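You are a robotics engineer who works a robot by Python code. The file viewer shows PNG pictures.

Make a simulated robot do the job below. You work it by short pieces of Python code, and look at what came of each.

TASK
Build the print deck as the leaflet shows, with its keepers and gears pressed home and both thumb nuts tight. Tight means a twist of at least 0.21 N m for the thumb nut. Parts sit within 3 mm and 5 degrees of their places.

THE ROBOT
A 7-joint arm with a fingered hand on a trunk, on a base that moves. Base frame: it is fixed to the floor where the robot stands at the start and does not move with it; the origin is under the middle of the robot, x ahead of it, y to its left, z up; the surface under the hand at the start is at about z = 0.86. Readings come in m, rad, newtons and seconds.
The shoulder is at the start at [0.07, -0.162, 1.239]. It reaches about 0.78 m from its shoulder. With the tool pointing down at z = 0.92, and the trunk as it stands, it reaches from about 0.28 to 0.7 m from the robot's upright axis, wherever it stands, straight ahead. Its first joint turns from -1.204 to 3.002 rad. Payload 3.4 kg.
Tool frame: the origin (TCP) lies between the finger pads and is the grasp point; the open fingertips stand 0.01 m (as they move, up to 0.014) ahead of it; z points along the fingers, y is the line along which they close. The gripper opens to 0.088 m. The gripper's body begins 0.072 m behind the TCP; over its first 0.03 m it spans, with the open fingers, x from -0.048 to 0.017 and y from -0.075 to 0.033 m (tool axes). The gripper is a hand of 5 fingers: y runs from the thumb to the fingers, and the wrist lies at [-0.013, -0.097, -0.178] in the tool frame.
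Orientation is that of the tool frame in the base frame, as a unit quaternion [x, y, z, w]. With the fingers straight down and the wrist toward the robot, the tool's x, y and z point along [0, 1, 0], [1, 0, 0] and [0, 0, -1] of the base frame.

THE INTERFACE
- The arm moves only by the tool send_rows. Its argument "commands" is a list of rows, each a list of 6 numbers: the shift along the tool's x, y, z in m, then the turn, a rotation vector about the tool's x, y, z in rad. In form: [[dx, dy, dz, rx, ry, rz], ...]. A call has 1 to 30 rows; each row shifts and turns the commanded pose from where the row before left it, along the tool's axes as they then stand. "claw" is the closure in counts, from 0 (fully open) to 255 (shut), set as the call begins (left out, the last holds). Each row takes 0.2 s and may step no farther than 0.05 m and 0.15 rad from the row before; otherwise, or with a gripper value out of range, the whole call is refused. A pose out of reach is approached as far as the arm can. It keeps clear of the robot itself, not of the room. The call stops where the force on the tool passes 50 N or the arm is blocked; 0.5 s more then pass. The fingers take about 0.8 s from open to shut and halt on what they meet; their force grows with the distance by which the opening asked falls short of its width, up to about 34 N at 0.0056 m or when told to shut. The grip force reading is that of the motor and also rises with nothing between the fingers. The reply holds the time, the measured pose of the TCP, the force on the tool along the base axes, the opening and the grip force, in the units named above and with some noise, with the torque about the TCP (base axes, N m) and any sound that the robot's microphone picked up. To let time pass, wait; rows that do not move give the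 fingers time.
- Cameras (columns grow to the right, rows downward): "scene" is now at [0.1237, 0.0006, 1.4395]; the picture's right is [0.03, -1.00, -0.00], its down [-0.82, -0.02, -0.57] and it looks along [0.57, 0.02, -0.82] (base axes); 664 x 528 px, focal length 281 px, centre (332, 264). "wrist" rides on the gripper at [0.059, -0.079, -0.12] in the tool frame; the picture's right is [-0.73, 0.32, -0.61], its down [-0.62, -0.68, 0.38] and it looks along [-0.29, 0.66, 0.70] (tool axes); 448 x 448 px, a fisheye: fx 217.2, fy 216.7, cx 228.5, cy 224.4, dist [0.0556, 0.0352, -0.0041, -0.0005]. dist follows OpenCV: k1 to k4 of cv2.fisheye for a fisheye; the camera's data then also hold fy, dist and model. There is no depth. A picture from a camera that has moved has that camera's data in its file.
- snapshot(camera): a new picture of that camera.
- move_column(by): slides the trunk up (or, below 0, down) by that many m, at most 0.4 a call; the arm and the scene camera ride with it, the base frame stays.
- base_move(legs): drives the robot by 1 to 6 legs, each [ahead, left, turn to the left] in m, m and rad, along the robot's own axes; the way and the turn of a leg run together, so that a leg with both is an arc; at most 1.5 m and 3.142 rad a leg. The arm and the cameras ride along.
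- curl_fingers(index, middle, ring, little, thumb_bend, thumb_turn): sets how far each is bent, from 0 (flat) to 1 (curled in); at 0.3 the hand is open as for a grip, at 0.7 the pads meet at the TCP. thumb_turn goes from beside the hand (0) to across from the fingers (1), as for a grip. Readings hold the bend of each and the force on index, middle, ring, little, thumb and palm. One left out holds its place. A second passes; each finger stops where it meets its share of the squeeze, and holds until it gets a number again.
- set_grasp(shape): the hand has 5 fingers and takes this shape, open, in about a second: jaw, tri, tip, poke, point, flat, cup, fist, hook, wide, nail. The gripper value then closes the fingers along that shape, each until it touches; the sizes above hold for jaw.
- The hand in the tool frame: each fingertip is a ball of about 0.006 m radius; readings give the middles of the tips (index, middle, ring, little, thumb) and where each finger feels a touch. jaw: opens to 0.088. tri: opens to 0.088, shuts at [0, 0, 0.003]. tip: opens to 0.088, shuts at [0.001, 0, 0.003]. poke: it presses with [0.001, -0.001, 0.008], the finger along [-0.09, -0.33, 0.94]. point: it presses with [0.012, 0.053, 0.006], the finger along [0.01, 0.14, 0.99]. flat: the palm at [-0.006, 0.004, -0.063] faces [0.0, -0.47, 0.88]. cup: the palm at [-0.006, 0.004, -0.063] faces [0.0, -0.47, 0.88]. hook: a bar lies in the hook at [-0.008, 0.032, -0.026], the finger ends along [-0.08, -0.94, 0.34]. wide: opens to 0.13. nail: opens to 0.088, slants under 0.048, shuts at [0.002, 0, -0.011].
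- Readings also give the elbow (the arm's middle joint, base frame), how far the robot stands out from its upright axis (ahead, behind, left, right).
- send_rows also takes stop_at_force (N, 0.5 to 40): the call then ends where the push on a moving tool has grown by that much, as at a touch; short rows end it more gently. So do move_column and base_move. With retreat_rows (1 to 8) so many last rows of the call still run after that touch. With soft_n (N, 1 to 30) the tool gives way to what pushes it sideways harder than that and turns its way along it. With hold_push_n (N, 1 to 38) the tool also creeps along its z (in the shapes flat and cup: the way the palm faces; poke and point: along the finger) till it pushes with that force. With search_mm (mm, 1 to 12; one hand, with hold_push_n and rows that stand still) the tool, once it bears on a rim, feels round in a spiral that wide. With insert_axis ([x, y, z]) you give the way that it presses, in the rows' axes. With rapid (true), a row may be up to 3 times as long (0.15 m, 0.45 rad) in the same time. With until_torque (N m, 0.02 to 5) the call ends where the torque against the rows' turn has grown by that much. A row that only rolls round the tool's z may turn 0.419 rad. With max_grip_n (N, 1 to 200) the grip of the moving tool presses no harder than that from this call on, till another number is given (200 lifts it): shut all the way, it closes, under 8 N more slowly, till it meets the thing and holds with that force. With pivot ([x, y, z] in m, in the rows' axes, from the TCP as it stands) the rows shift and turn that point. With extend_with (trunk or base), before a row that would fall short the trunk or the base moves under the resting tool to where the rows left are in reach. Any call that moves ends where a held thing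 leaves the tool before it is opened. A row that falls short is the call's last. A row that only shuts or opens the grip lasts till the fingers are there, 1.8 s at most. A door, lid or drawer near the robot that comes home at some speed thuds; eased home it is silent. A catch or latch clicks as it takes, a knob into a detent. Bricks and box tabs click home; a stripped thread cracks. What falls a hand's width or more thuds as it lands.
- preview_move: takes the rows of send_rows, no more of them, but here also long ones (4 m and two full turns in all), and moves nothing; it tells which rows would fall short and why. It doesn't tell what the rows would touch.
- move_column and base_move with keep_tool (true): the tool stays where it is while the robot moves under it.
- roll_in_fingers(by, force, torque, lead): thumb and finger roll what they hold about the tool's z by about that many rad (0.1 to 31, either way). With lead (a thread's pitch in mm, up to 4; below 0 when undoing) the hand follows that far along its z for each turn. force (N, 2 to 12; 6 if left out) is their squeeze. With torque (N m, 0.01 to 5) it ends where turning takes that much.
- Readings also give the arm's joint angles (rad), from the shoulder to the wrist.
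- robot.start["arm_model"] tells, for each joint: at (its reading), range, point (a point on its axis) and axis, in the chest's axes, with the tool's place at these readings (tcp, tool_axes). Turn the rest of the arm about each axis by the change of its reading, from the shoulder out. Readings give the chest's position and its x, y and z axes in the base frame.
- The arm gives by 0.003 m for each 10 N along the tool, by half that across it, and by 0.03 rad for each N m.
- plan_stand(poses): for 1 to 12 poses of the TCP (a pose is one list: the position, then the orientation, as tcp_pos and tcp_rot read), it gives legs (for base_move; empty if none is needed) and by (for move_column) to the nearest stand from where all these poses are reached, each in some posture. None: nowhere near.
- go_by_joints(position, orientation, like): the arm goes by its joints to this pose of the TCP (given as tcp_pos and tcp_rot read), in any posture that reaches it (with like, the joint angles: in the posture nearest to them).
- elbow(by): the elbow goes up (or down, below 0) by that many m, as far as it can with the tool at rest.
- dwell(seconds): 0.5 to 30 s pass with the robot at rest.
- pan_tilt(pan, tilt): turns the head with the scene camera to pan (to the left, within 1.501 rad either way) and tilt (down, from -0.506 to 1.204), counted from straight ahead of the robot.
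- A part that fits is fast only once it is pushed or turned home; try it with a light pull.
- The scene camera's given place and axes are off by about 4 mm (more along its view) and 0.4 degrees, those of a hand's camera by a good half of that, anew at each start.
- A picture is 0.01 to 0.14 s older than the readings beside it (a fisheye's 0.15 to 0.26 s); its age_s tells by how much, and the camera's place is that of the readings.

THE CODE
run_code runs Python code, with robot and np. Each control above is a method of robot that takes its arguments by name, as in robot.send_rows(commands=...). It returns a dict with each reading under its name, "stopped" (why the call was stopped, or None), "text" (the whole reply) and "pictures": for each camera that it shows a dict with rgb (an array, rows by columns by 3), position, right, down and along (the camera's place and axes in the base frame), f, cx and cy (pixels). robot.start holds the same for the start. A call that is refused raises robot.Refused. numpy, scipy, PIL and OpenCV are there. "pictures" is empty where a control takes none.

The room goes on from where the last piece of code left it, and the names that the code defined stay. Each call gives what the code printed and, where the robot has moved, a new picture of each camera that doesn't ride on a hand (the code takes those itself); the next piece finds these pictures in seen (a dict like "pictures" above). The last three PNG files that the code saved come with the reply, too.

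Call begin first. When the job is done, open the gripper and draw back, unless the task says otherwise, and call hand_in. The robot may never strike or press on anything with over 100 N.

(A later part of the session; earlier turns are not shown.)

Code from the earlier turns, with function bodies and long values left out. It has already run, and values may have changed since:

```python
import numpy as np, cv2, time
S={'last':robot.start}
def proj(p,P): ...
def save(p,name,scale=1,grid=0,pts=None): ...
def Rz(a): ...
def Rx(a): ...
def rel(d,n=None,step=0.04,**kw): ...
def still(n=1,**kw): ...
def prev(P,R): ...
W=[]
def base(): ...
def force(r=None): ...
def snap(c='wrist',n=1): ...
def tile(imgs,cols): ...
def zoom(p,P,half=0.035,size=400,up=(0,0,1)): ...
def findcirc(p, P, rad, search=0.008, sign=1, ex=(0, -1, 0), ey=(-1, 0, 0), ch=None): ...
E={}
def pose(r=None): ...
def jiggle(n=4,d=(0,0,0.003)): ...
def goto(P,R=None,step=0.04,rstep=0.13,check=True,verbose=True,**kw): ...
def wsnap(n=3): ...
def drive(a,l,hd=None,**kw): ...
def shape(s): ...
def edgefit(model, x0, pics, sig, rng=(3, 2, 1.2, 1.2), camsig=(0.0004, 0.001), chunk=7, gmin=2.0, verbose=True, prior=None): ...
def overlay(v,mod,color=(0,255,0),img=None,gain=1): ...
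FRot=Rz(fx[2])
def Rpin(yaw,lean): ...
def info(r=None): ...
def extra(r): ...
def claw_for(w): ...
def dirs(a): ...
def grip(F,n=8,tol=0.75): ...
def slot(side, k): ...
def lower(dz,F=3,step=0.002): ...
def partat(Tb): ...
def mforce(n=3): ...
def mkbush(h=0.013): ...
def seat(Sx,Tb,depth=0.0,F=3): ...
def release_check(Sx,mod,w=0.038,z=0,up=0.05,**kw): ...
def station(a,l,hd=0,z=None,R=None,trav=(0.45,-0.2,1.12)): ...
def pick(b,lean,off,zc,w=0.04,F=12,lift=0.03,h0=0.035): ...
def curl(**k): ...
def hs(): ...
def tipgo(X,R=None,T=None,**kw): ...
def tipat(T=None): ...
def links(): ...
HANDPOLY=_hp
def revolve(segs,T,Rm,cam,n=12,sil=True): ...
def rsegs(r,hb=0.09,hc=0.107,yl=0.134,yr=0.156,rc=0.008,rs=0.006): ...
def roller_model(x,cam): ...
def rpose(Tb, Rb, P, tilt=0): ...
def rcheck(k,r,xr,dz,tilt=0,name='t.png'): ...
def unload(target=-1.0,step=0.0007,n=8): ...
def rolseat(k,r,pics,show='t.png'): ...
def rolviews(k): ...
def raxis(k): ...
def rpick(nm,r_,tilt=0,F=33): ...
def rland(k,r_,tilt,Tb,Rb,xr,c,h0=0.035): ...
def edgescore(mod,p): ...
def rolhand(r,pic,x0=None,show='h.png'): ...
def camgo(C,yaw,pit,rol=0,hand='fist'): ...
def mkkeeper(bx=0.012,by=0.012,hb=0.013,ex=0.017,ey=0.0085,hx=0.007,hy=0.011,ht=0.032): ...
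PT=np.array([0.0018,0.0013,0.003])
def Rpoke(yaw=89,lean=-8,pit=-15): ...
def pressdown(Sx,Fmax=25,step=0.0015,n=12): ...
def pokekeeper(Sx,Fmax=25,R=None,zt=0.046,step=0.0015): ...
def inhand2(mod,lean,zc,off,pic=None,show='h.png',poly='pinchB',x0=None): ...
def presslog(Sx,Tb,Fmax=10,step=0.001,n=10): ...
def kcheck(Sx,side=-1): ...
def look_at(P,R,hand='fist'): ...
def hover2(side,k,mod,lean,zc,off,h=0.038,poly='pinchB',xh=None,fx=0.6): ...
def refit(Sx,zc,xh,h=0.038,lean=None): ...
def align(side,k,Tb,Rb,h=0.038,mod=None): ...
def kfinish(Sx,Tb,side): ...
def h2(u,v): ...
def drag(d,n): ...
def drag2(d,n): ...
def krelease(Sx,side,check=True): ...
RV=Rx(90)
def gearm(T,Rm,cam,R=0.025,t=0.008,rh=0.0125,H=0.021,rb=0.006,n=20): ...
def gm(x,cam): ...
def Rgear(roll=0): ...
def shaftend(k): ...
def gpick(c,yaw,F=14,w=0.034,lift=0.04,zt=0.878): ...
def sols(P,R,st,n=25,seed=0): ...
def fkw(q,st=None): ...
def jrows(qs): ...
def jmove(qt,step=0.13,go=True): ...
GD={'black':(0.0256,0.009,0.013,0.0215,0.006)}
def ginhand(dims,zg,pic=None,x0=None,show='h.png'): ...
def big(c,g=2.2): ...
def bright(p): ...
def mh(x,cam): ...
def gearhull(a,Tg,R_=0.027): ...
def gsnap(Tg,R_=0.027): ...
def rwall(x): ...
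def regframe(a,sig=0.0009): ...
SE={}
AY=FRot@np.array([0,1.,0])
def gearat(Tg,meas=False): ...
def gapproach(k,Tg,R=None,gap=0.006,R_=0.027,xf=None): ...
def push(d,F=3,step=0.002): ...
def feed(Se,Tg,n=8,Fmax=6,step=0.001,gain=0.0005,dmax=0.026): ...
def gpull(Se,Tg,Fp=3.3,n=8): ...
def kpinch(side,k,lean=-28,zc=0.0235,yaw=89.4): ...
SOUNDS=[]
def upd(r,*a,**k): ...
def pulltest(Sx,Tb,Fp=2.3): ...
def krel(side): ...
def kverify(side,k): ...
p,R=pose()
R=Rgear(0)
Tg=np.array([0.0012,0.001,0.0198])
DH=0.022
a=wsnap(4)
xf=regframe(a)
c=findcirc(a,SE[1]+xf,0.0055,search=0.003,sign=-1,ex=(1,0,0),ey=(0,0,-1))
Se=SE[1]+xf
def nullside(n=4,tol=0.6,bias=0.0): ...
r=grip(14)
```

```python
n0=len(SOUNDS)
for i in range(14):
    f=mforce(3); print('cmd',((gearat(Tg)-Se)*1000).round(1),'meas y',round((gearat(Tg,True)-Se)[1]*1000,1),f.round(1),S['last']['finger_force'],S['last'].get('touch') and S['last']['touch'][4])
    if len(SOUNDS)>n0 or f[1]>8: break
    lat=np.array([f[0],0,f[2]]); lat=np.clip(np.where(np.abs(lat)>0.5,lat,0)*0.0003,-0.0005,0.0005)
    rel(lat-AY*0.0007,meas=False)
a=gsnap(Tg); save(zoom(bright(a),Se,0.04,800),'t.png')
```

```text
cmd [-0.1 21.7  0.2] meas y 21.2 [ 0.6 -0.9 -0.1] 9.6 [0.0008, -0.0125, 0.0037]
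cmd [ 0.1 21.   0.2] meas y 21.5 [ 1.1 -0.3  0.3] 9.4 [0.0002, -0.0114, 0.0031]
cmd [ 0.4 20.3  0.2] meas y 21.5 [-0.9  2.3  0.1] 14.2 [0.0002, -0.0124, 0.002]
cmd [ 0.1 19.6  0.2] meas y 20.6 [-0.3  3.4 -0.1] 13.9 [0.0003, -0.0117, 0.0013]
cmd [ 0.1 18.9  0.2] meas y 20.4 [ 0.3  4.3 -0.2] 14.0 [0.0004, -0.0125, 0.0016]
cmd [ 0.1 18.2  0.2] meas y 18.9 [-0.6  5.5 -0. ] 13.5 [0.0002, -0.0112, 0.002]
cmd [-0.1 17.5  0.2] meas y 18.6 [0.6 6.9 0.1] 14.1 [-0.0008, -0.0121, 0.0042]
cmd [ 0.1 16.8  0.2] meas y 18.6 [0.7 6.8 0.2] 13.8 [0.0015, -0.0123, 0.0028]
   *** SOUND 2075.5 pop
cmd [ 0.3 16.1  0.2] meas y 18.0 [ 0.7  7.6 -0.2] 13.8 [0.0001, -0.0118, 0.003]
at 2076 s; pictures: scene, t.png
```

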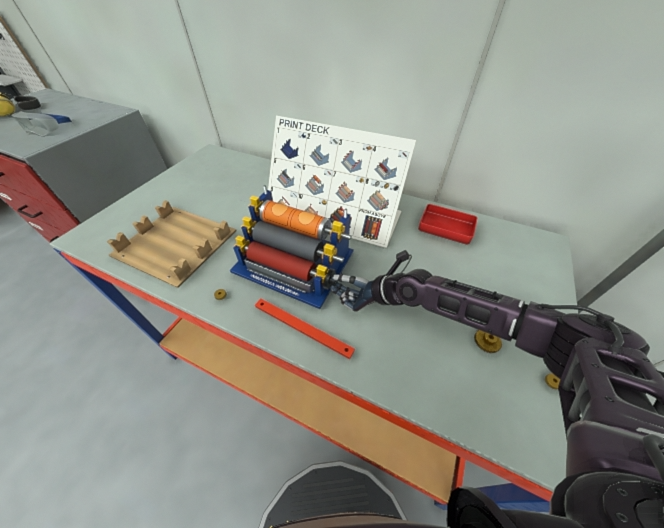

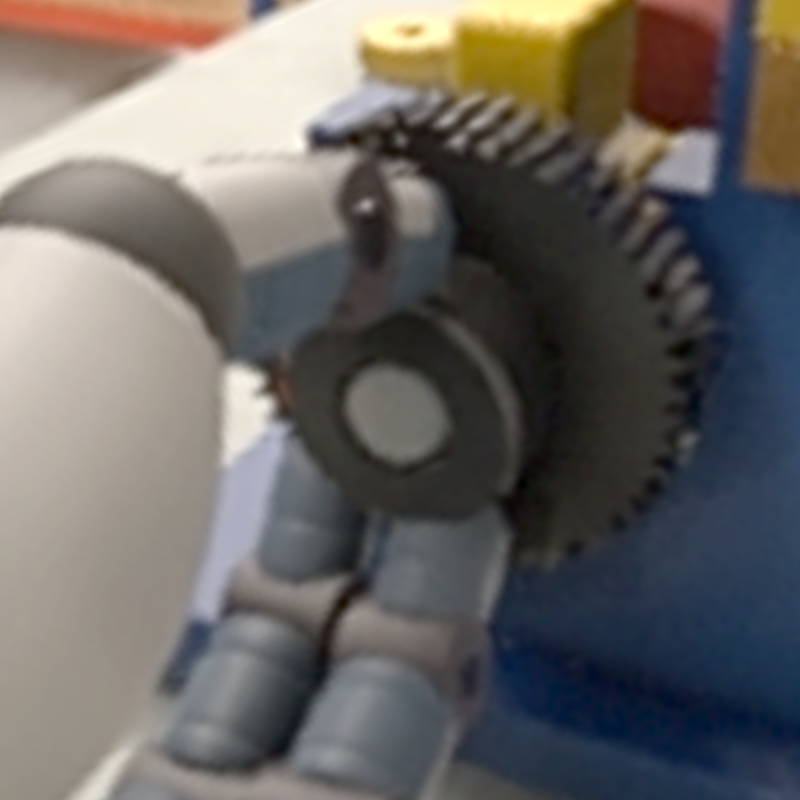

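```python
rel(AY*0.0045,n=3,meas=False); print(mforce().round(1))
still(3,claw=claw_for(0.033)); r=push(0.006,1.5,step=0.001); print(info(r)[:100],r.get('touch'),((gearat(Tg)-Se)*1000).round(1))
r=grip(8); r=grip(20,n=10,tol=0.9); print(info(r),extra(r)); nullside()
n0=len(SOUNDS)
for i in range(16):
    f=mforce(3); print('cmd',((gearat(Tg)-Se)*1000).round(1),'meas y',round((gearat(Tg,True)-Se)[1]*1000,1),f.round(1),S['last']['finger_force'],S['last'].get('touch') and S['last']['touch'][4])
    if len(SOUNDS)>n0 or f[1]>15 or (i>6 and f[1]<2): break
    lat=np.array([f[0],0,f[2]]); lat=np.clip(np.where(np.abs(lat)>0.5,lat,0)*0.0003,-0.0005,0.0005)
    rel(lat-AY*0.001,meas=False)
a=gsnap(Tg); regframe(a); save(zoom(bright(a),Se,0.04,800),'t.png')
```

```text
[-0.5  1.5 -0.1]
est [0.5403 0.0737 0.9262] meas-est [0.1 0.  0.3] F [-0.2 -0.7 -0.4] T [-0.02 -0.02  0.02] w 0.0333  [None, [-0.0112, 0.0209, 0.0099], None, None, None] [ 0.3 21.8  0.3]
est [0.5403 0.0737 0.9262] meas-est [-0.4 -0.9  0.3] F [-2.8 -1.5  0.6] T [-0.12 -0.   -0.01] w 0.0131 ff 20.3 stop None
   tips [[0.0093, 0.016, 0.0044], [-0.0091, 0.0108, 0.0027], [0.0004, -0.016, 0.0014]]
   ff [18.1, 12.7, 0.0, 0.0, 17.1, 0.1] touch [[0.0079, 0.0129, 0.006], [-0.0062, 0.008, 0.0068], None, None, [0.0009, -0.0125, 0.0013]] mean force: [-1.56, -2.04, 0.05]
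  side [-2.4 -1.7  0.1]
  side [-1.9 -0.2  0. ]
  side [-2.7 -0.1  0.2]
  side [-7.1 -0.7 -1.2]
cmd [-2.9 21.3 -0.3] meas y 20.8 [-7.5 -1.3 -1.6] 19.6 [0.0021, -0.0108, 0.0016]
cmd [-3.5 20.3 -0.8] meas y 20.7 [-6.5  0.7 -1. ] 19.8 [0.0026, -0.0116, 0.0004]
cmd [-4.  19.3 -1.1] meas y 20.5 [-6.2  2.5 -0.9] 20.0 [0.003, -0.0112, 0.0021]
cmd [-4.5 18.3 -1.4] meas y 20.7 [-6.1  2.8 -1.3] 19.1 [0.0031, -0.0111, 0.002]
cmd [-5.  17.3 -1.8] meas y 20.3 [-5.1  4.5 -1.9] 19.8 [0.0029, -0.0106, 0.002]
cmd [-5.5 16.3 -2.3] meas y 18.6 [-4.9  4.9 -1.3] 19.3 [0.0037, -0.0104, 0.0022]
cmd [-6.  15.3 -2.7] meas y 18.9 [-4.4  6.3  0.2] 19.5 [0.0051, -0.0104, 0.0022]
cmd [-6.5 14.3 -2.7] meas y 18.4 [-4.   7.  -1.2] 20.0 [0.0048, -0.0109, 0.0024]
cmd [-7.  13.3 -3. ] meas y 18.5 [-3.6  7.5  0. ] 19.7 [0.0047, -0.0104, 0.002]
cmd [-7.5 12.3 -3. ] meas y 18.4 [-2.5  8.  -0.2] 20.0 [0.0056, -0.0107, 0.0027]
   *** SOUND 2103.2 pop
cmd [-8.1 11.3 -3. ] meas y 11.1 [-1.2  0.8  1.9] 19.9 [0.0044, -0.0127, 0.0024]
 frame shift [ 0.08 -0.38  1.28] [0.09 0.44 0.13]
at 2104 s; pictures: scene, t.png
```

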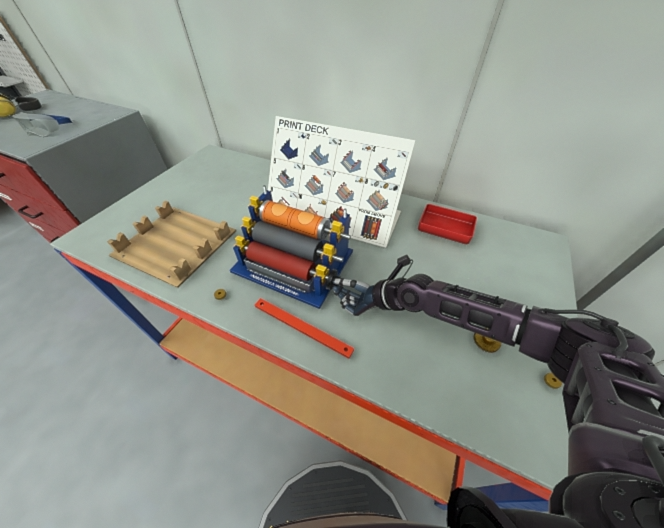

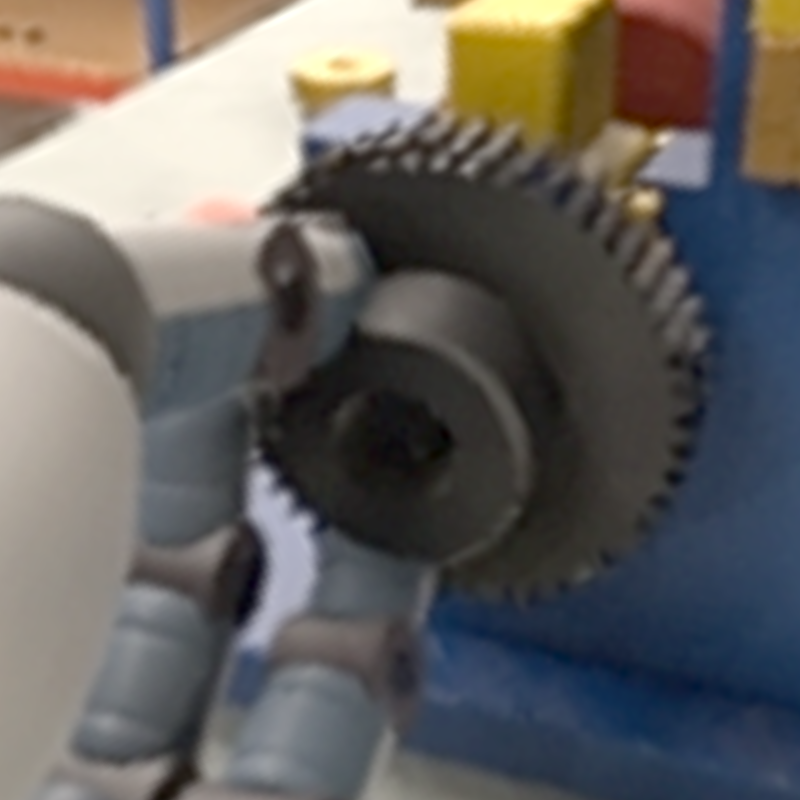

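```python
r=rel(AY*0.002+[0,0,0.001],meas=False); r=still(3,claw=255,max_grip_n=6); r=still(4,claw=claw_for(0.04)); print(info(r),extra(r))
r=rel(-AY*0.045,n=6,stop_at_force=2); print(info(r)); rel([0,0,0.02]); jiggle(2)
a=wsnap(4); save(zoom(bright(a),Se+[0,0.01,0.01],0.045,800),'t.png')
s=snap('scene'); save(zoom(s,Se,0.07,800),'s.png'); print(SOUNDS[-3:])
```

```text
est [0.532  0.0653 0.9238] meas-est [ 0.2  0.2 -0.3] F [-0.3 -0.5  0.3] T [-0.02 -0.    0.  ] w 0.0403 ff 0.0 stop None
   tips [[0.0068, 0.0253, 0.0039], [-0.0084, 0.0264, 0.0031], [0.0, -0.0271, 0.0021]]
   ff [0.1, 0.1, 0.0, 0.0, 0.1, 0.0] touch None mean force: [-0.25, -0.02, -0.36]
est [0.5314 0.0203 0.9238] meas-est [-0.8  0.   0.2] F [ 1.2 -1.2  0.2] T [-0.01 -0.01 -0.02] w 0.0403 ff 0.1 stop None
   tips [[0.0068, 0.0253, 0.0039], [-0.0084, 0.0264, 0.0031], [0.0, -0.0271, 0.0021]]
   ff [0.0, 0.1, 0.0, 0.0, 0.0, 0.0] touch None
[(2024.5, 'snap'), (2075.5, 'pop'), (2103.2, 'pop')]
at 2112 s; pictures: scene, t.png, s.png
```

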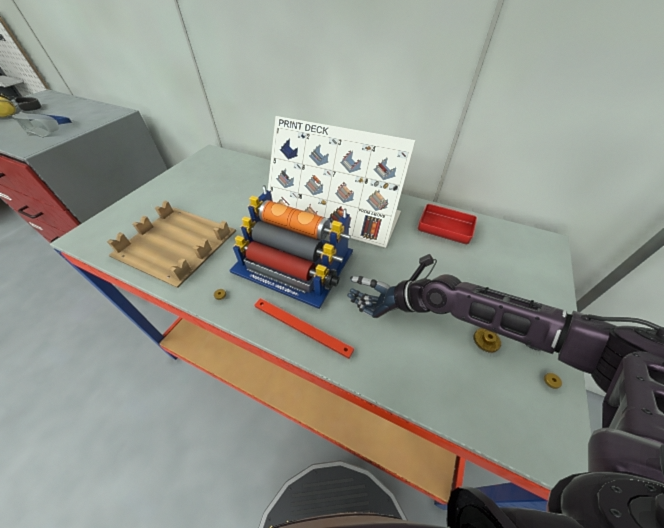

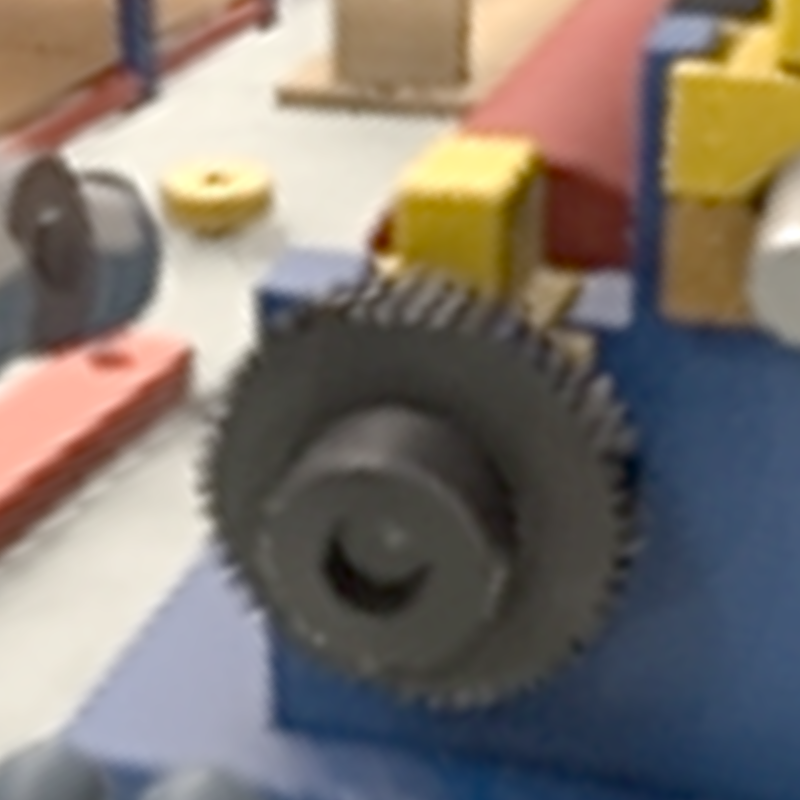

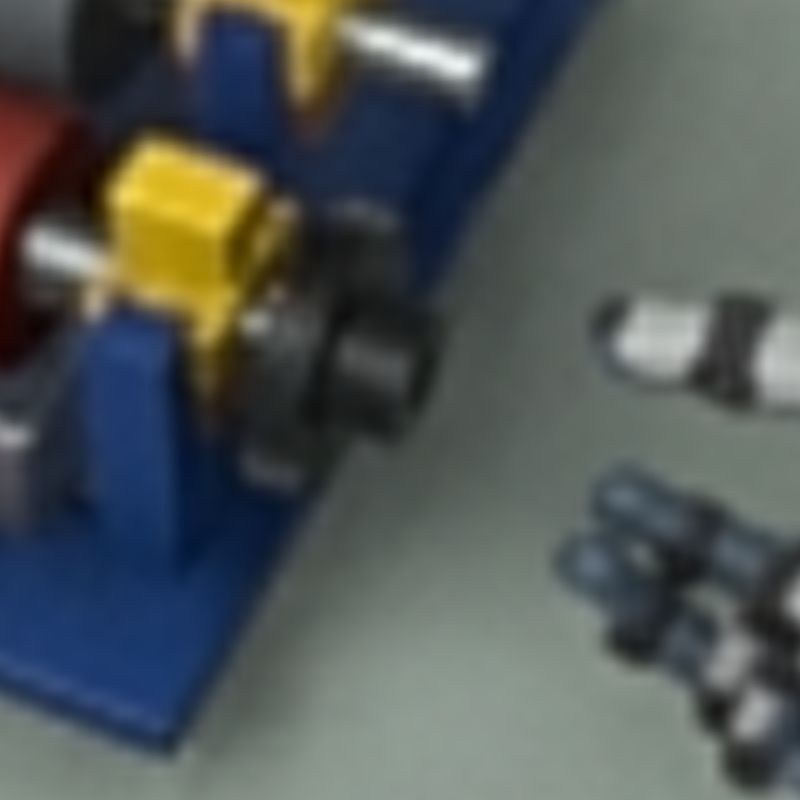

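```python
goto([0.55,-0.06,0.99],Rgear(0),verbose=False); goto([0.56,-0.12,1.02],Rpin(20,0),verbose=False); links()
shape('poke'); still(3)
goto([0.52,0.06,1.04],Rpoke(89,-18,-15),verbose=False); links()
pokekeeper(slot(-1,1)+[-0.0005,0,0.0003],6,R=Rpoke(89,-18,-15),zt=0.047,step=0.0012); print(SOUNDS[-3:])
```

```text
elbow [ 0.443 -0.425  1.211] wrist [ 0.471 -0.164  1.199] q [1.152, 1.173, -1.332, 2.224, 0.728, -1.346, 1.3] chest z 1.263
elbow [ 0.481 -0.338  1.215] wrist [ 0.482 -0.077  1.183] q [1.347, 0.881, -1.574, 2.011, 0.859, -0.623, 0.248] chest z 1.263
   *** SOUND 2129.7 snap
touch [ 0.   0.  54.1] [[0.0057, -0.0058, 0.006], None, None, None, None] snap
  meas tip z 52.5 F [ 0.1 -1.3  3.6] [1.7, 0.0, 0.0, 0.0, 0.0, 0.0] [-0.0001, 0.0134, 0.0058] None None
   *** SOUND 2132.5 pop
  meas tip z 53.3 F [-0.   2.   4.3] [5.1, 0.1, 0.0, 0.0, 0.0, 0.0] [0.0024, -0.0006, 0.0017] pop None
  meas tip z 52.8 F [-0.3  0.1  6.8] [7.7, 0.0, 0.0, 0.0, 0.0, 0.1] [0.0018, -0.0012, 0.0023] None None
None
[(2103.2, 'pop'), (2129.7, 'snap'), (2132.5, 'pop')]
at 2136 s; pictures: scene
```

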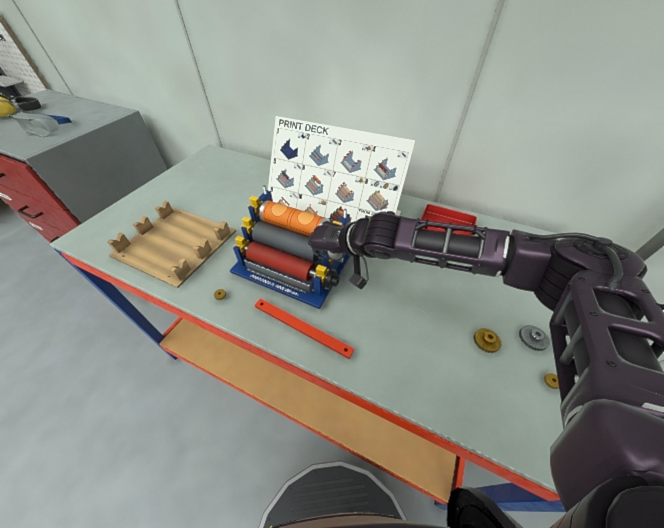

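```python
r=still(3,max_grip_n=200); shape('poke'); 
for i in range(4): r=still(2); print(r['fingertips'][0],r['bend'])
def poke2(Sx,R=None,Fmax=5):
    R=Rpoke(89,-15,-15) if R is None else R; top=Sx+[0,0,0.0542]; n0=len(SOUNDS)
    p=tipat(PT)
    if p[2]<top[2]+0.03 and np.linalg.norm((p-top)[:2])>0.004: rel([0,0,top[2]+0.035-p[2]])
    tipgo(top+[0,0,0.035],R,PT,verbose=False); tipgo(top+[0,0,0.005],R,PT,verbose=False); jiggle(2); tipgo(top+[0,0,0.005],R,PT,verbose=False)
    r=lower(0.010,2.5,step=0.0015); f=mforce(); print('touch',((tipat(PT)-Sx)*1000).round(1),f.round(1),S['last']['fingertips'][0])
    for i in range(5):
        if len(SOUNDS)>n0 or f[2]>Fmax: break
        rel([0,0,-0.0008],meas=False); f=mforce(); print('  ',f.round(1),S['last']['fingertips'][0])
    rel([0,0,0.004],n=2,meas=False); rel([0,0,0.036],n=3); return SOUNDS[n0:]
print(poke2(slot(-1,1)+[-0.0005,0,0.0003],Rpoke(89,-18,-15)))
```

```text
[0.0025, 0.0003, 0.0007] [0.71, 0.93, 0.95, 0.96, 1.0, 1.0]
[0.0025, 0.0003, 0.0007] [0.71, 0.93, 0.95, 0.96, 1.0, 1.0]
[0.0025, 0.0003, 0.0007] [0.71, 0.93, 0.95, 0.96, 1.0, 1.0]
[0.0025, 0.0003, 0.0007] [0.71, 0.93, 0.95, 0.96, 1.0, 1.0]
   *** SOUND 2144.3 snap
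touch [ 0.1  0.1 55. ] [0.4 0.2 2.4] [0.0021, -0.0026, 0.0011]
[(2144.3, 'snap')]
at 2148 s; pictures: scene
```

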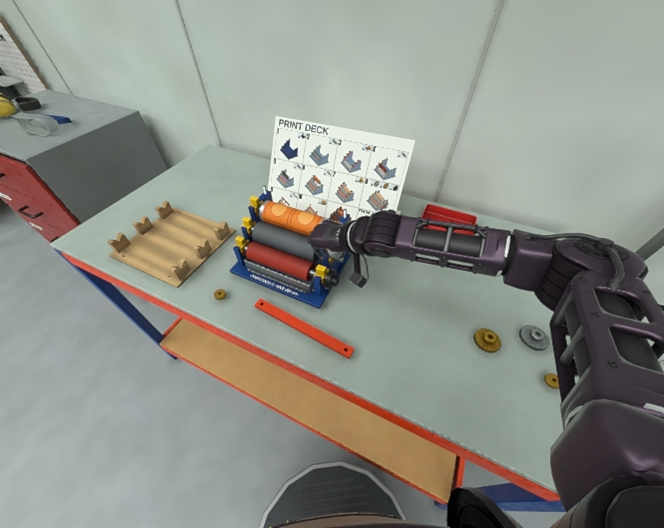

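```python
p,R=pose(); goto([0.52,0.10,1.08],verbose=False); drive(0.04,0.05,base()[2]); links()
print(poke2(slot(1,1)+[0.0,0.0005,0.0003],Rpoke(89,-15,-15),Fmax=4))
p,R=pose(); goto([p[0],p[1],1.09],verbose=False); goto([0.56,0.15,1.10],Rpin(45,0),verbose=False)
drive(0.04,-0.15,base()[2]); links(); print(SOUNDS[-2:])
```

```text
drive None a,l,hd 0.0442 0.052 25.04 est [0.519  0.3058 1.0785] meas-est [0. 0. 0.] F [-0.5  0.3  0.6] T [-0.04 -0.   -0.03] w 0.0002 ff 0.0 stop None
elbow [ 0.489 -0.098  1.226] wrist [0.482 0.165 1.223] q [1.407, 0.763, -1.503, 1.941, 0.955, -0.723, 0.227] chest z 1.264
touch [-0.1 -0.  54.3] [0.1 0.  0.2] [0.0016, -0.0013, 0.0022]
   [ 0.3 -0.2  0.9] [0.0017, -0.0027, 0.0022]
   [ 0.2 -1.2  3.1] [0.0022, 0.0, 0.0022]
   [-0.6 -2.3  5. ] [0.0022, 0.0005, 0.0028]
[]
drive None a,l,hd 0.0386 -0.1502 24.92 est [ 0.5542 -0.0512  1.1   ] meas-est [0. 0. 0.] F [0.2 0.5 0. ] T [ 0.   -0.02  0.  ] w 0.0002 ff 0.0 stop None
elbow [ 0.459 -0.39   1.252] wrist [ 0.493 -0.13   1.279] q [1.459, 1.068, -1.386, 2.096, 1.098, -1.222, 0.838] chest z 1.266
[(2132.5, 'pop'), (2144.3, 'snap')]
at 2169 s; pictures: scene
```

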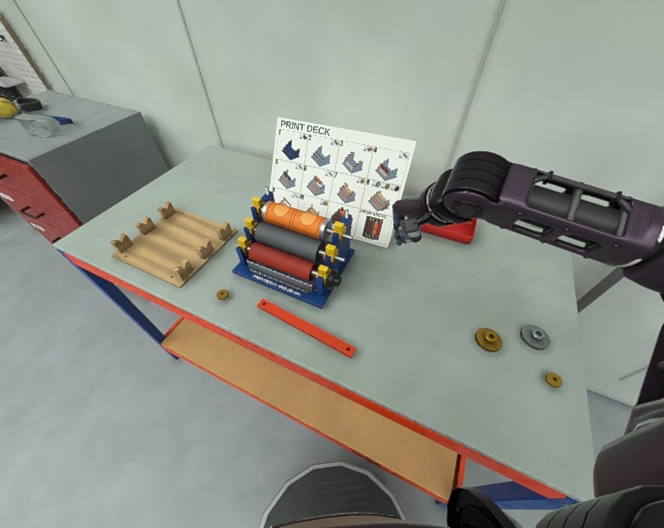

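```python
goto([0.56,-0.12,1.0],Rpin(15,0),verbose=False); shape('tri'); still(3,claw=claw_for(0.036),max_grip_n=10); links()
R=Rgear(0); Tg=np.array([0.0008,0.0005,0.0198])
goto([0.55,-0.05,0.96],R,verbose=False); links()
goto(SE[1]-AY*0.03-R@Tg,R,verbose=False); goto(SE[1]-AY*0.008-R@Tg,R,verbose=False,stop_at_force=2); jiggle(5); links()
a=wsnap(4); a['hand']=[HANDPOLY['tip'],cv2.convexHull(proj(a,np.array([SE[1]+[0.028*np.cos(t),y,0.028*np.sin(t)] for t in np.linspace(0,6.28,16) for y in (0.0,0.023)])).astype(np.float32))[:,0]]
xf=regframe(a); xf[1]*=0.5; Se=SE[1]+xf
def gm(x,cam): return gearm(SE[1]+xf+FRot@x[:3],FRot@Rz(180),cam,*GD['black'])
gm.percam=True; a['hand']=[HANDPOLY['tip']]
best=max(((lambda x:(edgescore(gm(x,a['position']),bright(a)),x))(edgefit(gm,[0,d,0],[bright(a)],[0.0004,0.003,0.0004],camsig=None,verbose=False)[0]) for d in (0.012,0.015,0.018)),key=lambda t:t[0]); xg1=best[1]; print('gear depth',(xg1*1000).round(1))
save(overlay(zoom(bright(a),Se+[0,0.01,0.0],0.045,800),gm(xg1,a['position'])),'t.png')
```

```text
elbow [ 0.439 -0.419  1.215] wrist [ 0.47  -0.161  1.18 ] q [1.192, 1.159, -1.459, 2.182, 0.674, -1.325, 1.414] chest z 1.267
elbow [ 0.409 -0.438  1.162] wrist [ 0.533 -0.231  1.058] q [0.719, 1.159, -1.22, 1.751, 1.983, -0.452, 2.112] chest z 1.267
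elbow [ 0.434 -0.361  1.123] wrist [ 0.526 -0.136  1.022] q [0.829, 0.873, -1.358, 1.595, 1.681, -0.377, 2.407] chest z 1.267
 frame shift [-0.63 -0.83  0.17] [0.11 0.28 0.11]
gear depth [ 0.6 15.1 -0.5]
at 2182 s; pictures: scene, t.png
```

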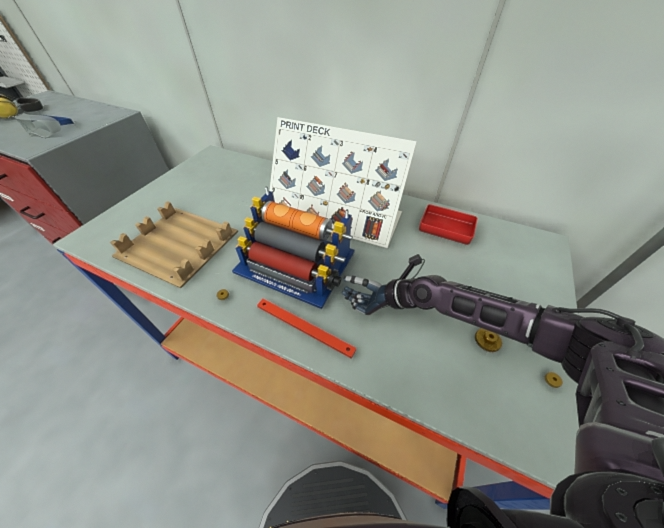

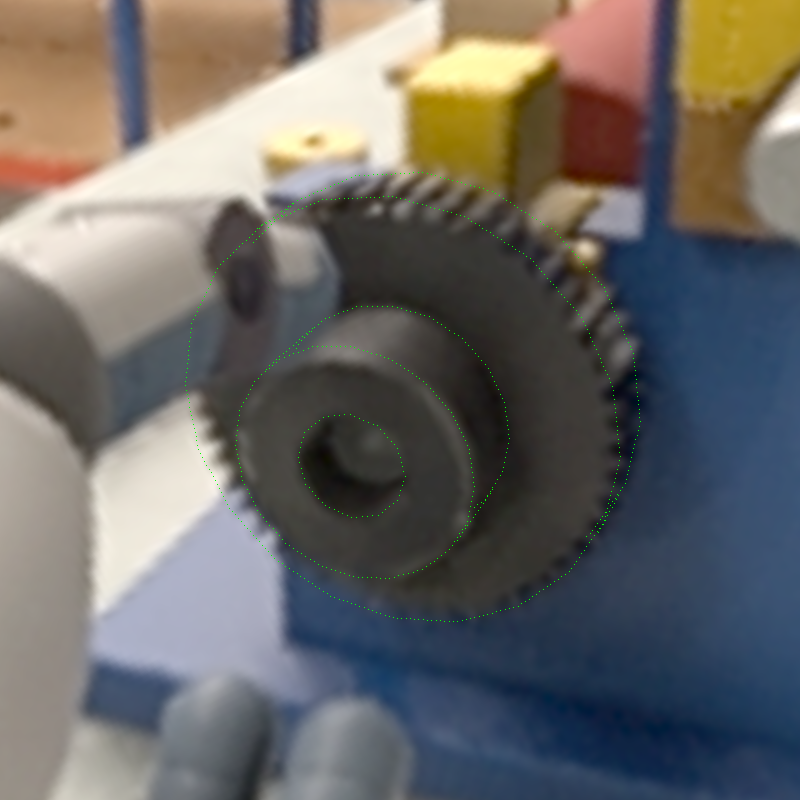

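```python
goto(Se-AY*0.006-R@Tg,R,verbose=False); r=push(0.021,2,step=0.003); print(info(r)[:110],r.get('touch'),((gearat(Tg)-Se)*1000).round(1))
r=grip(8); print(extra(r)); nullside(3)
def gfeed(Se,Tg,n=30,Fmax=4.5,gain=0.0003,bias=0.3):
    n0=len(SOUNDS)
    for i in range(n):
        f=mforce(); d=(gearat(Tg)-Se)[1]
        print('cmd',((gearat(Tg)-Se)*1000).round(1),'meas y',round((gearat(Tg,True)-Se)[1]*1000,1),'F',f.round(1))
        if len(SOUNDS)>n0 or d>0.03: break
        lat=np.array([f[0],0,f[2]-bias]); lat=np.clip(np.where(np.abs(lat)>0.4,lat,0)*gain,-0.0006,0.0006)
        adv=0 if -f[1]>Fmax else (0.0005 if (d>0.0195 or -f[1]>1.2) else 0.0015)
        if adv==0 and not lat.any(): break
        rel(lat+AY*adv,meas=False)
    return SOUNDS[n0:]
print(gfeed(Se,Tg))
a=gsnap(Tg); save(zoom(bright(a),Se,0.04,800),'t.png')
```

```text
est [0.5409 0.0668 0.9238] meas-est [-0.4 -0.3 -1.2] F [0.8 0.3 1. ] T [-0.03  0.01  0.  ] w 0.0356 ff 0.1 sto None [ 0.2 15.  -0.2]
mean force: [-0.5, -0.5, 0.27]
  side [ 0.1 -0.2  0.2]
cmd [ 0.2 15.  -0.2] meas y 14.9 F [ 0.  -0.3  0.1]
cmd [ 0.3 16.5 -0.3] meas y 16.3 F [-0.7 -1.4 -0.2]
cmd [ 0.1 16.9 -0.4] meas y 16.2 F [ 0.5 -1.2  0. ]
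cmd [ 0.2 18.4 -0.5] meas y 17.5 F [ 0.3 -0.9 -0.2]
cmd [ 0.3 19.8 -0.7] meas y 19.2 F [-0.3 -1.   0.3]
cmd [ 0.3 20.3 -0.7] meas y 19.2 F [-0.3 -1.   0.3]
cmd [ 0.3 20.8 -0.8] meas y 21.2 F [-0.5 -1.3  0. ]
cmd [ 0.1 21.4 -0.8] meas y 21.7 F [-0.  -1.2 -0.1]
cmd [ 0.1 21.9 -0.9] meas y 21.6 F [-0.8 -0.6 -0. ]
   *** SOUND 2202.0 snap
cmd [-0.1 22.4 -0.9] meas y 21.7 F [-0.9 -2.8 -0.1]
[(2202.0, 'snap')]
at 2203 s; pictures: scene, t.png
```

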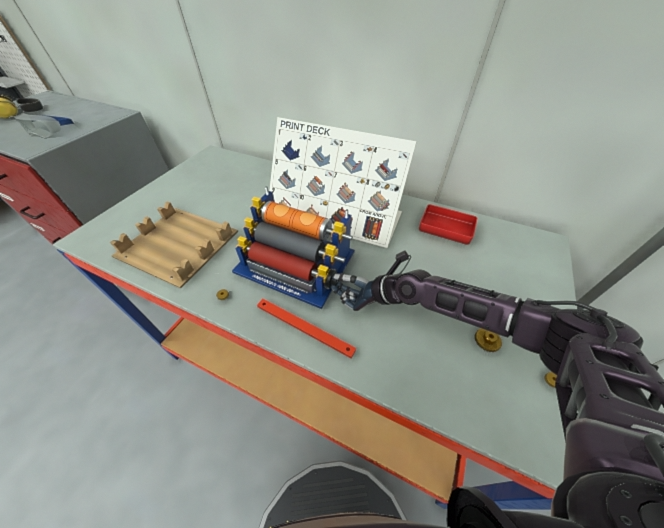

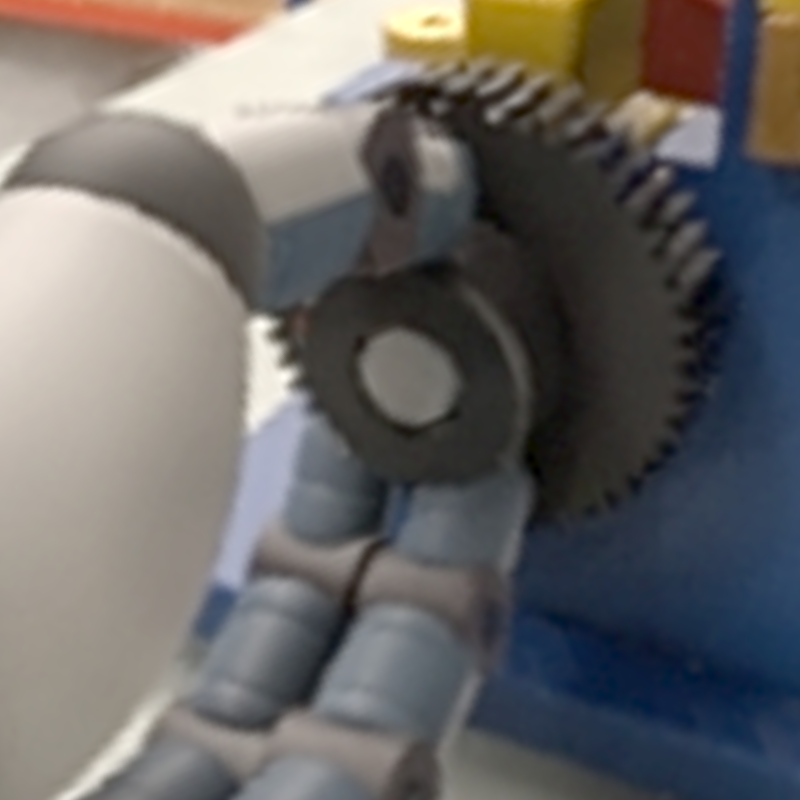

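```python
def grelease():
    rel(-AY*0.0008,meas=False); r=still(4,claw=claw_for(0.035)); print('open',force(r).round(1),r.get('touch'))
    r=rel(-AY*0.003,n=2); r=rel(-AY*0.06,n=4); E['F0']=np.zeros(3)
grelease()
goto([0.55,-0.06,0.99],Rgear(0),verbose=False); goto([0.57,-0.14,1.02],Rpin(20,0),verbose=False); links()
gbr=np.array([0.5731,-0.2987,0.87]); gsi=np.array([0.6243,-0.3956,0.87])
pg=[look_at([0.64,-0.30,0.95],Rpin(20,0),'tip')]; links()
pg.append(look_at([0.66,-0.36,0.95],Rpin(0,0),'tip')); links()
GP={}
for nm,g,R_ in (('brass',gbr,0.0285),('silver',gsi,0.0305)):
    def gm(x,cam): return gearm([x[0],x[1],0.86],RV,cam,x[2],*GD['black'][1:])
    gm.percam=True
    c=[findcirc(p,[g[0],g[1],0.8815],0.006,search=0.006) for p in pg]; print(nm,[(k_[0].round(4),round(k_[1],4),round(k_[2],1)) for k_ in c])
    x,_,sd=edgefit(gm,[g[0],g[1],R_],pg,[0.002,0.002,0.002],verbose=False); print(x.round(4)); GP[nm]=x[:2]; GD[nm]=(x[2],)+tuple(GD['black'][1:])
    save(tile([overlay(zoom(p,g,0.045,600,up=(1,0,0.5)),gm(x,p['position']),gain=1.3) for p in pg],2),nm+'.png')
print(SOUNDS[-2:])
```

```text
open [-0.2  0.1 -0.1] None
elbow [ 0.423 -0.441  1.221] wrist [ 0.479 -0.185  1.198] q [1.136, 1.244, -1.333, 2.187, 0.742, -1.253, 1.236] chest z 1.267
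elbow [ 0.369 -0.502  1.239] wrist [ 0.551 -0.348  1.13 ] q [0.983, 1.525, -1.417, 1.792, 0.939, -0.621, 0.806] chest z 1.258
elbow [ 0.363 -0.506  1.243] wrist [ 0.562 -0.376  1.131] q [0.958, 1.55, -1.4, 1.709, 0.855, -0.717, 1.11] chest z 1.258
brass [(array([ 0.5734, -0.2983,  0.8815]), np.float64(0.006), np.float64(7.7)), (array([ 0.5734, -0.2993,  0.8815]), np.float64(0.006), np.float64(10.0))]
[ 0.5736 -0.2989  0.0273]
silver [(array([ 0.6247, -0.3946,  0.8815]), np.float64(0.006), np.float64(5.3)), (array([ 0.6249, -0.3958,  0.8815]), np.float64(0.006), np.float64(4.6))]
[ 0.6249 -0.3955  0.03  ]
[(2144.3, 'snap'), (2202.0, 'snap')]
at 2217 s; pictures: scene, brass.png, silver.png
```

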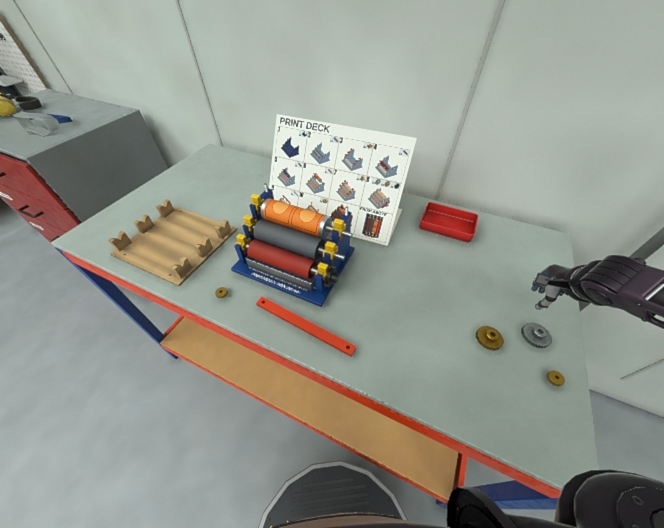

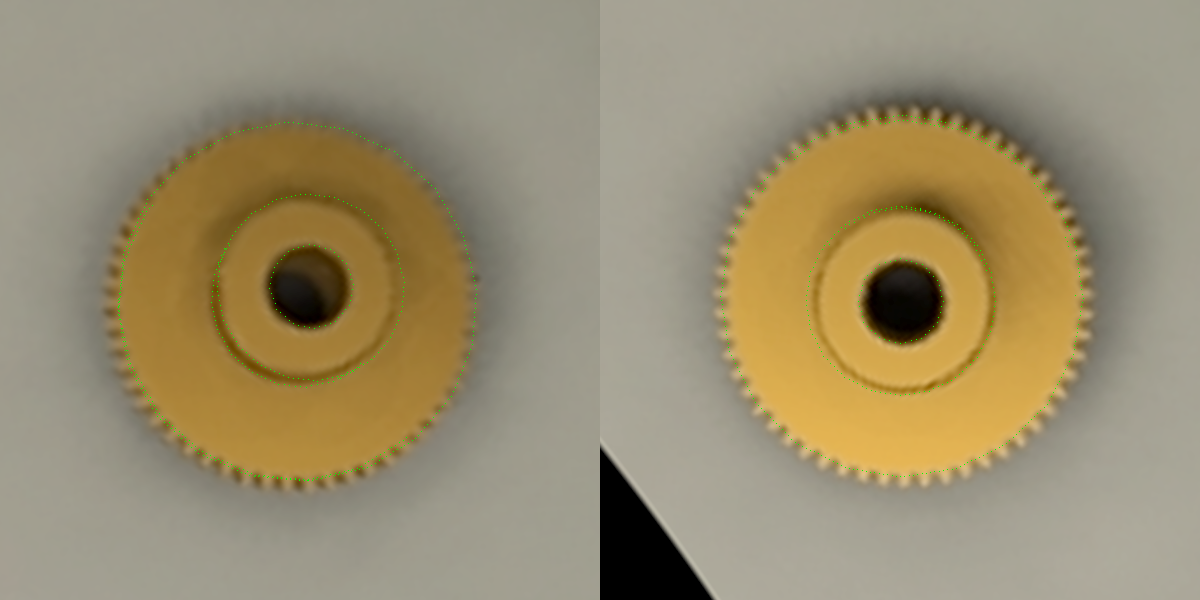

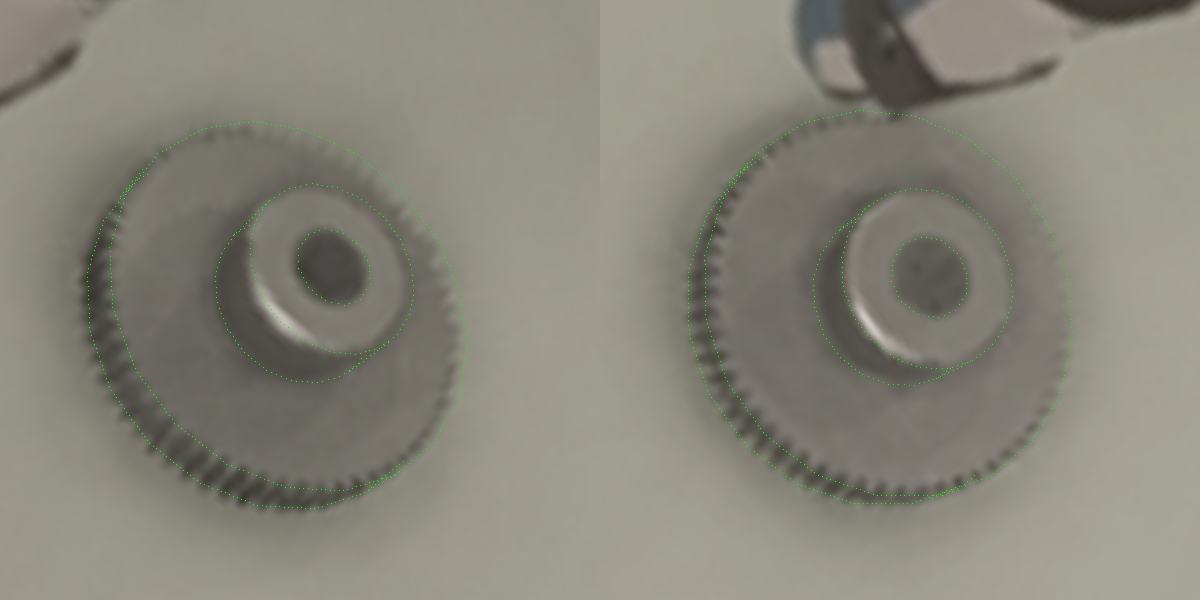

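```python
GD['brass']=(0.0279,0.0095,0.013,0.0215,0.006); GD['silver']=(0.030,0.0095,0.013,0.0215,0.006)
zg=gpick(GP['brass'],10,F=12); print(zg); links()
Tg0,_,xg0=ginhand(GD['brass'],zg,show='h0.png')
goto([0.57,-0.16,0.97],Rpin(10,0),verbose=False); links()
goto([0.57,-0.04,0.97],Rgear(0),verbose=False,rstep=0.1); links(); still(3); jiggle(2)
Tg,_,xg=ginhand(GD['brass'],zg,show='h.png'); print(Tg0,Tg)
```

```text
est [ 0.5739 -0.2988  0.8797] meas-est [ 1.4 -0.2  0. ] F [-0.1  0.1 -0.3] T [ 0.01 -0.03  0.02] w 0.0344 ff 0 stopped in row 10: the force on the tool changed by as much as was asked; the commanded pose now lies on the row's line, as far along as the tool got
est [ 0.5742 -0.2989  0.8804] meas-est [ 1.  -0.4 -0.2] F [-0.   0.1 -0.6] T [ 0.   -0.02  0.  ] w 0.0184 ff 11.8 stop None
   tips [[0.0074, 0.0137, 0.0033], [-0.0073, 0.0136, 0.0037], [-0.0007, -0.0175, 0.002]]
   ff [5.8, 5.8, 0.0, 0.0, 11.5, 0.1] touch [[0.0063, 0.0115, 0.0032], [-0.0068, 0.0111, 0.0024], None, None, [-0.0005, -0.013, 0.0017]] mean force: [-0.03, -0.15, -0.05]
[-0.2  -0.27 -2.38] est [ 0.5742 -0.2989  0.9204] meas-est [ 0.5 -0.7  0.7] F [-0.6  1.  -2.3] T [0.01 0.01 0.01] w 0.0173 ff 11.9 stop None
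   tips [[0.0074, 0.0137, 0.0033], [-0.0073, 0.0136, 0.0037], [0.0011, -0.0178, 0.0026]]
   ff [5.7, 5.4, 0.0, 0.0, 11.1, 0.0] touch [[0.0068, 0.0114, 0.0032], [-0.0058, 0.0115, 0.0032], None, None, [-0.0001, -0.0131, 0.003]] mean force: [-0.22, -0.25, -2.38]
0.02043356391246287
elbow [ 0.356 -0.512  1.243] wrist [ 0.481 -0.33   1.101] q [0.822, 1.576, -1.442, 2.053, 0.494, -0.768, 1.41] chest z 1.258
gear in hand [ 0.86 -0.44 -0.17] [ 1.2 -0.7] touch centre [ 0.14 -0.25] sd [ 0.2  0.3  0.4 16.  15.9]
elbow [ 0.417 -0.445  1.193] wrist [ 0.475 -0.193  1.149] q [0.97, 1.237, -1.29, 2.166, 0.607, -1.29, 1.417] chest z 1.258
elbow [ 0.411 -0.427  1.142] wrist [ 0.553 -0.22   1.069] q [0.67, 1.105, -1.04, 1.705, 1.887, -0.586, 2.201] chest z 1.259
gear in hand [ 0.72 -0.12 -0.11] [ 0.6 -1.5] touch centre [0.53 0.3 ] sd [ 0.2  0.3  0.5 16.2 13.2]
[ 0.0007 -0.0008  0.0203] [ 0.0003 -0.0003  0.0203]
at 2238 s; pictures: scene, h0.png, h.png
```

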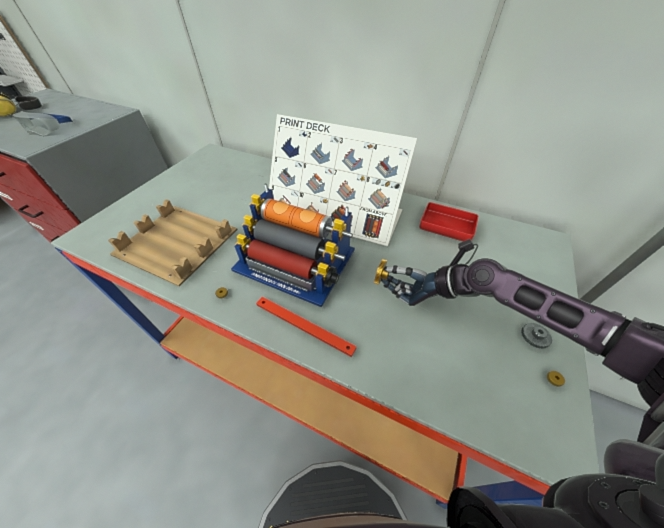

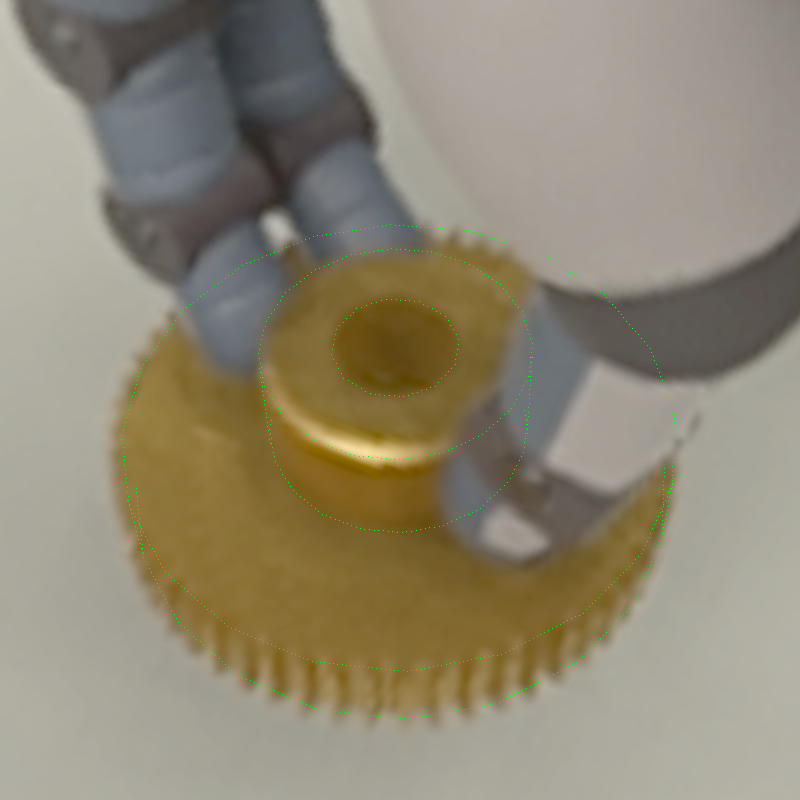

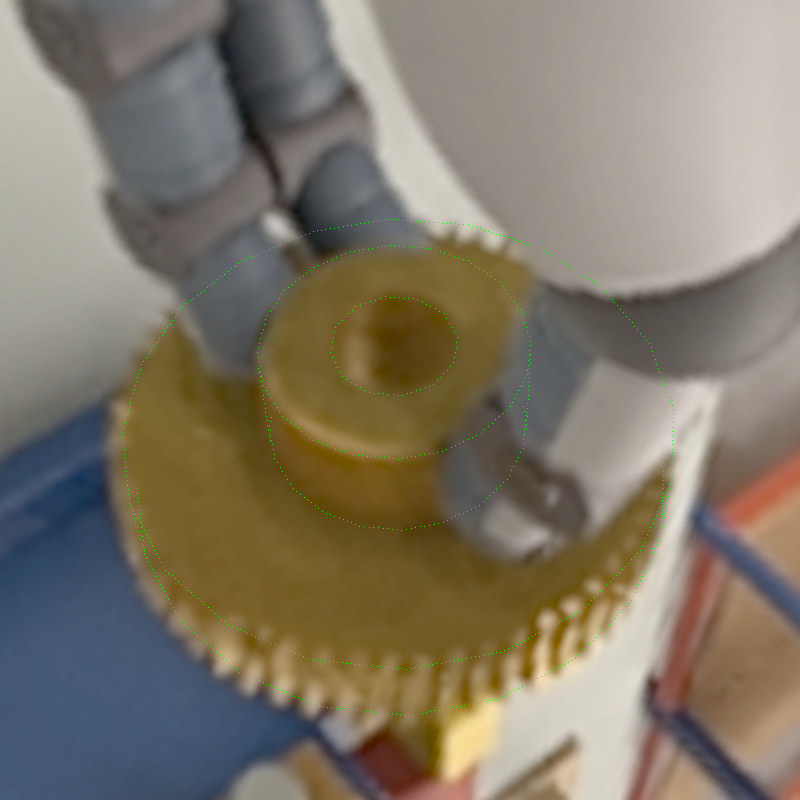

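```python
Tg=np.array([0.001,0.0005,0.0203])
Se=gapproach(2,Tg,R_=0.03)
a=W[-1]; Tg2,Rg_,xg=ginhand(GD['brass'],zg,pic=a,show='h.png'); print(Tg2, mforce(4).round(2))
s=snap('scene'); p,R=pose()
v=zoom(s,Se,0.06,800); img=overlay(v,gearm(p+R@Tg+[0.003,0.004,0.004],R@Rx(-90),s['position'],*GD['brass']),gain=1.3); save(img,'s.png')
```

```text
frame shift [-0.95 -0.5   1.13] [0.11 0.33 0.1 ]
correction [ 0.06 -0.29  0.68]
elbow [ 0.435 -0.356  1.113] wrist [ 0.566 -0.136  1.057] q [0.805, 0.852, -1.112, 1.529, 1.702, -0.611, 2.361] chest z 1.258
gear in hand [ 1.4  -0.6  -1.03] [1.1 2.2] touch centre [1.21 0.24] sd [ 0.2  0.3  0.5 18.  13.4]
[ 0.0021 -0.0009  0.0194] [-0.1  -0.06 -2.39]
at 2245 s; pictures: scene, t.png, h.png, s.png
```

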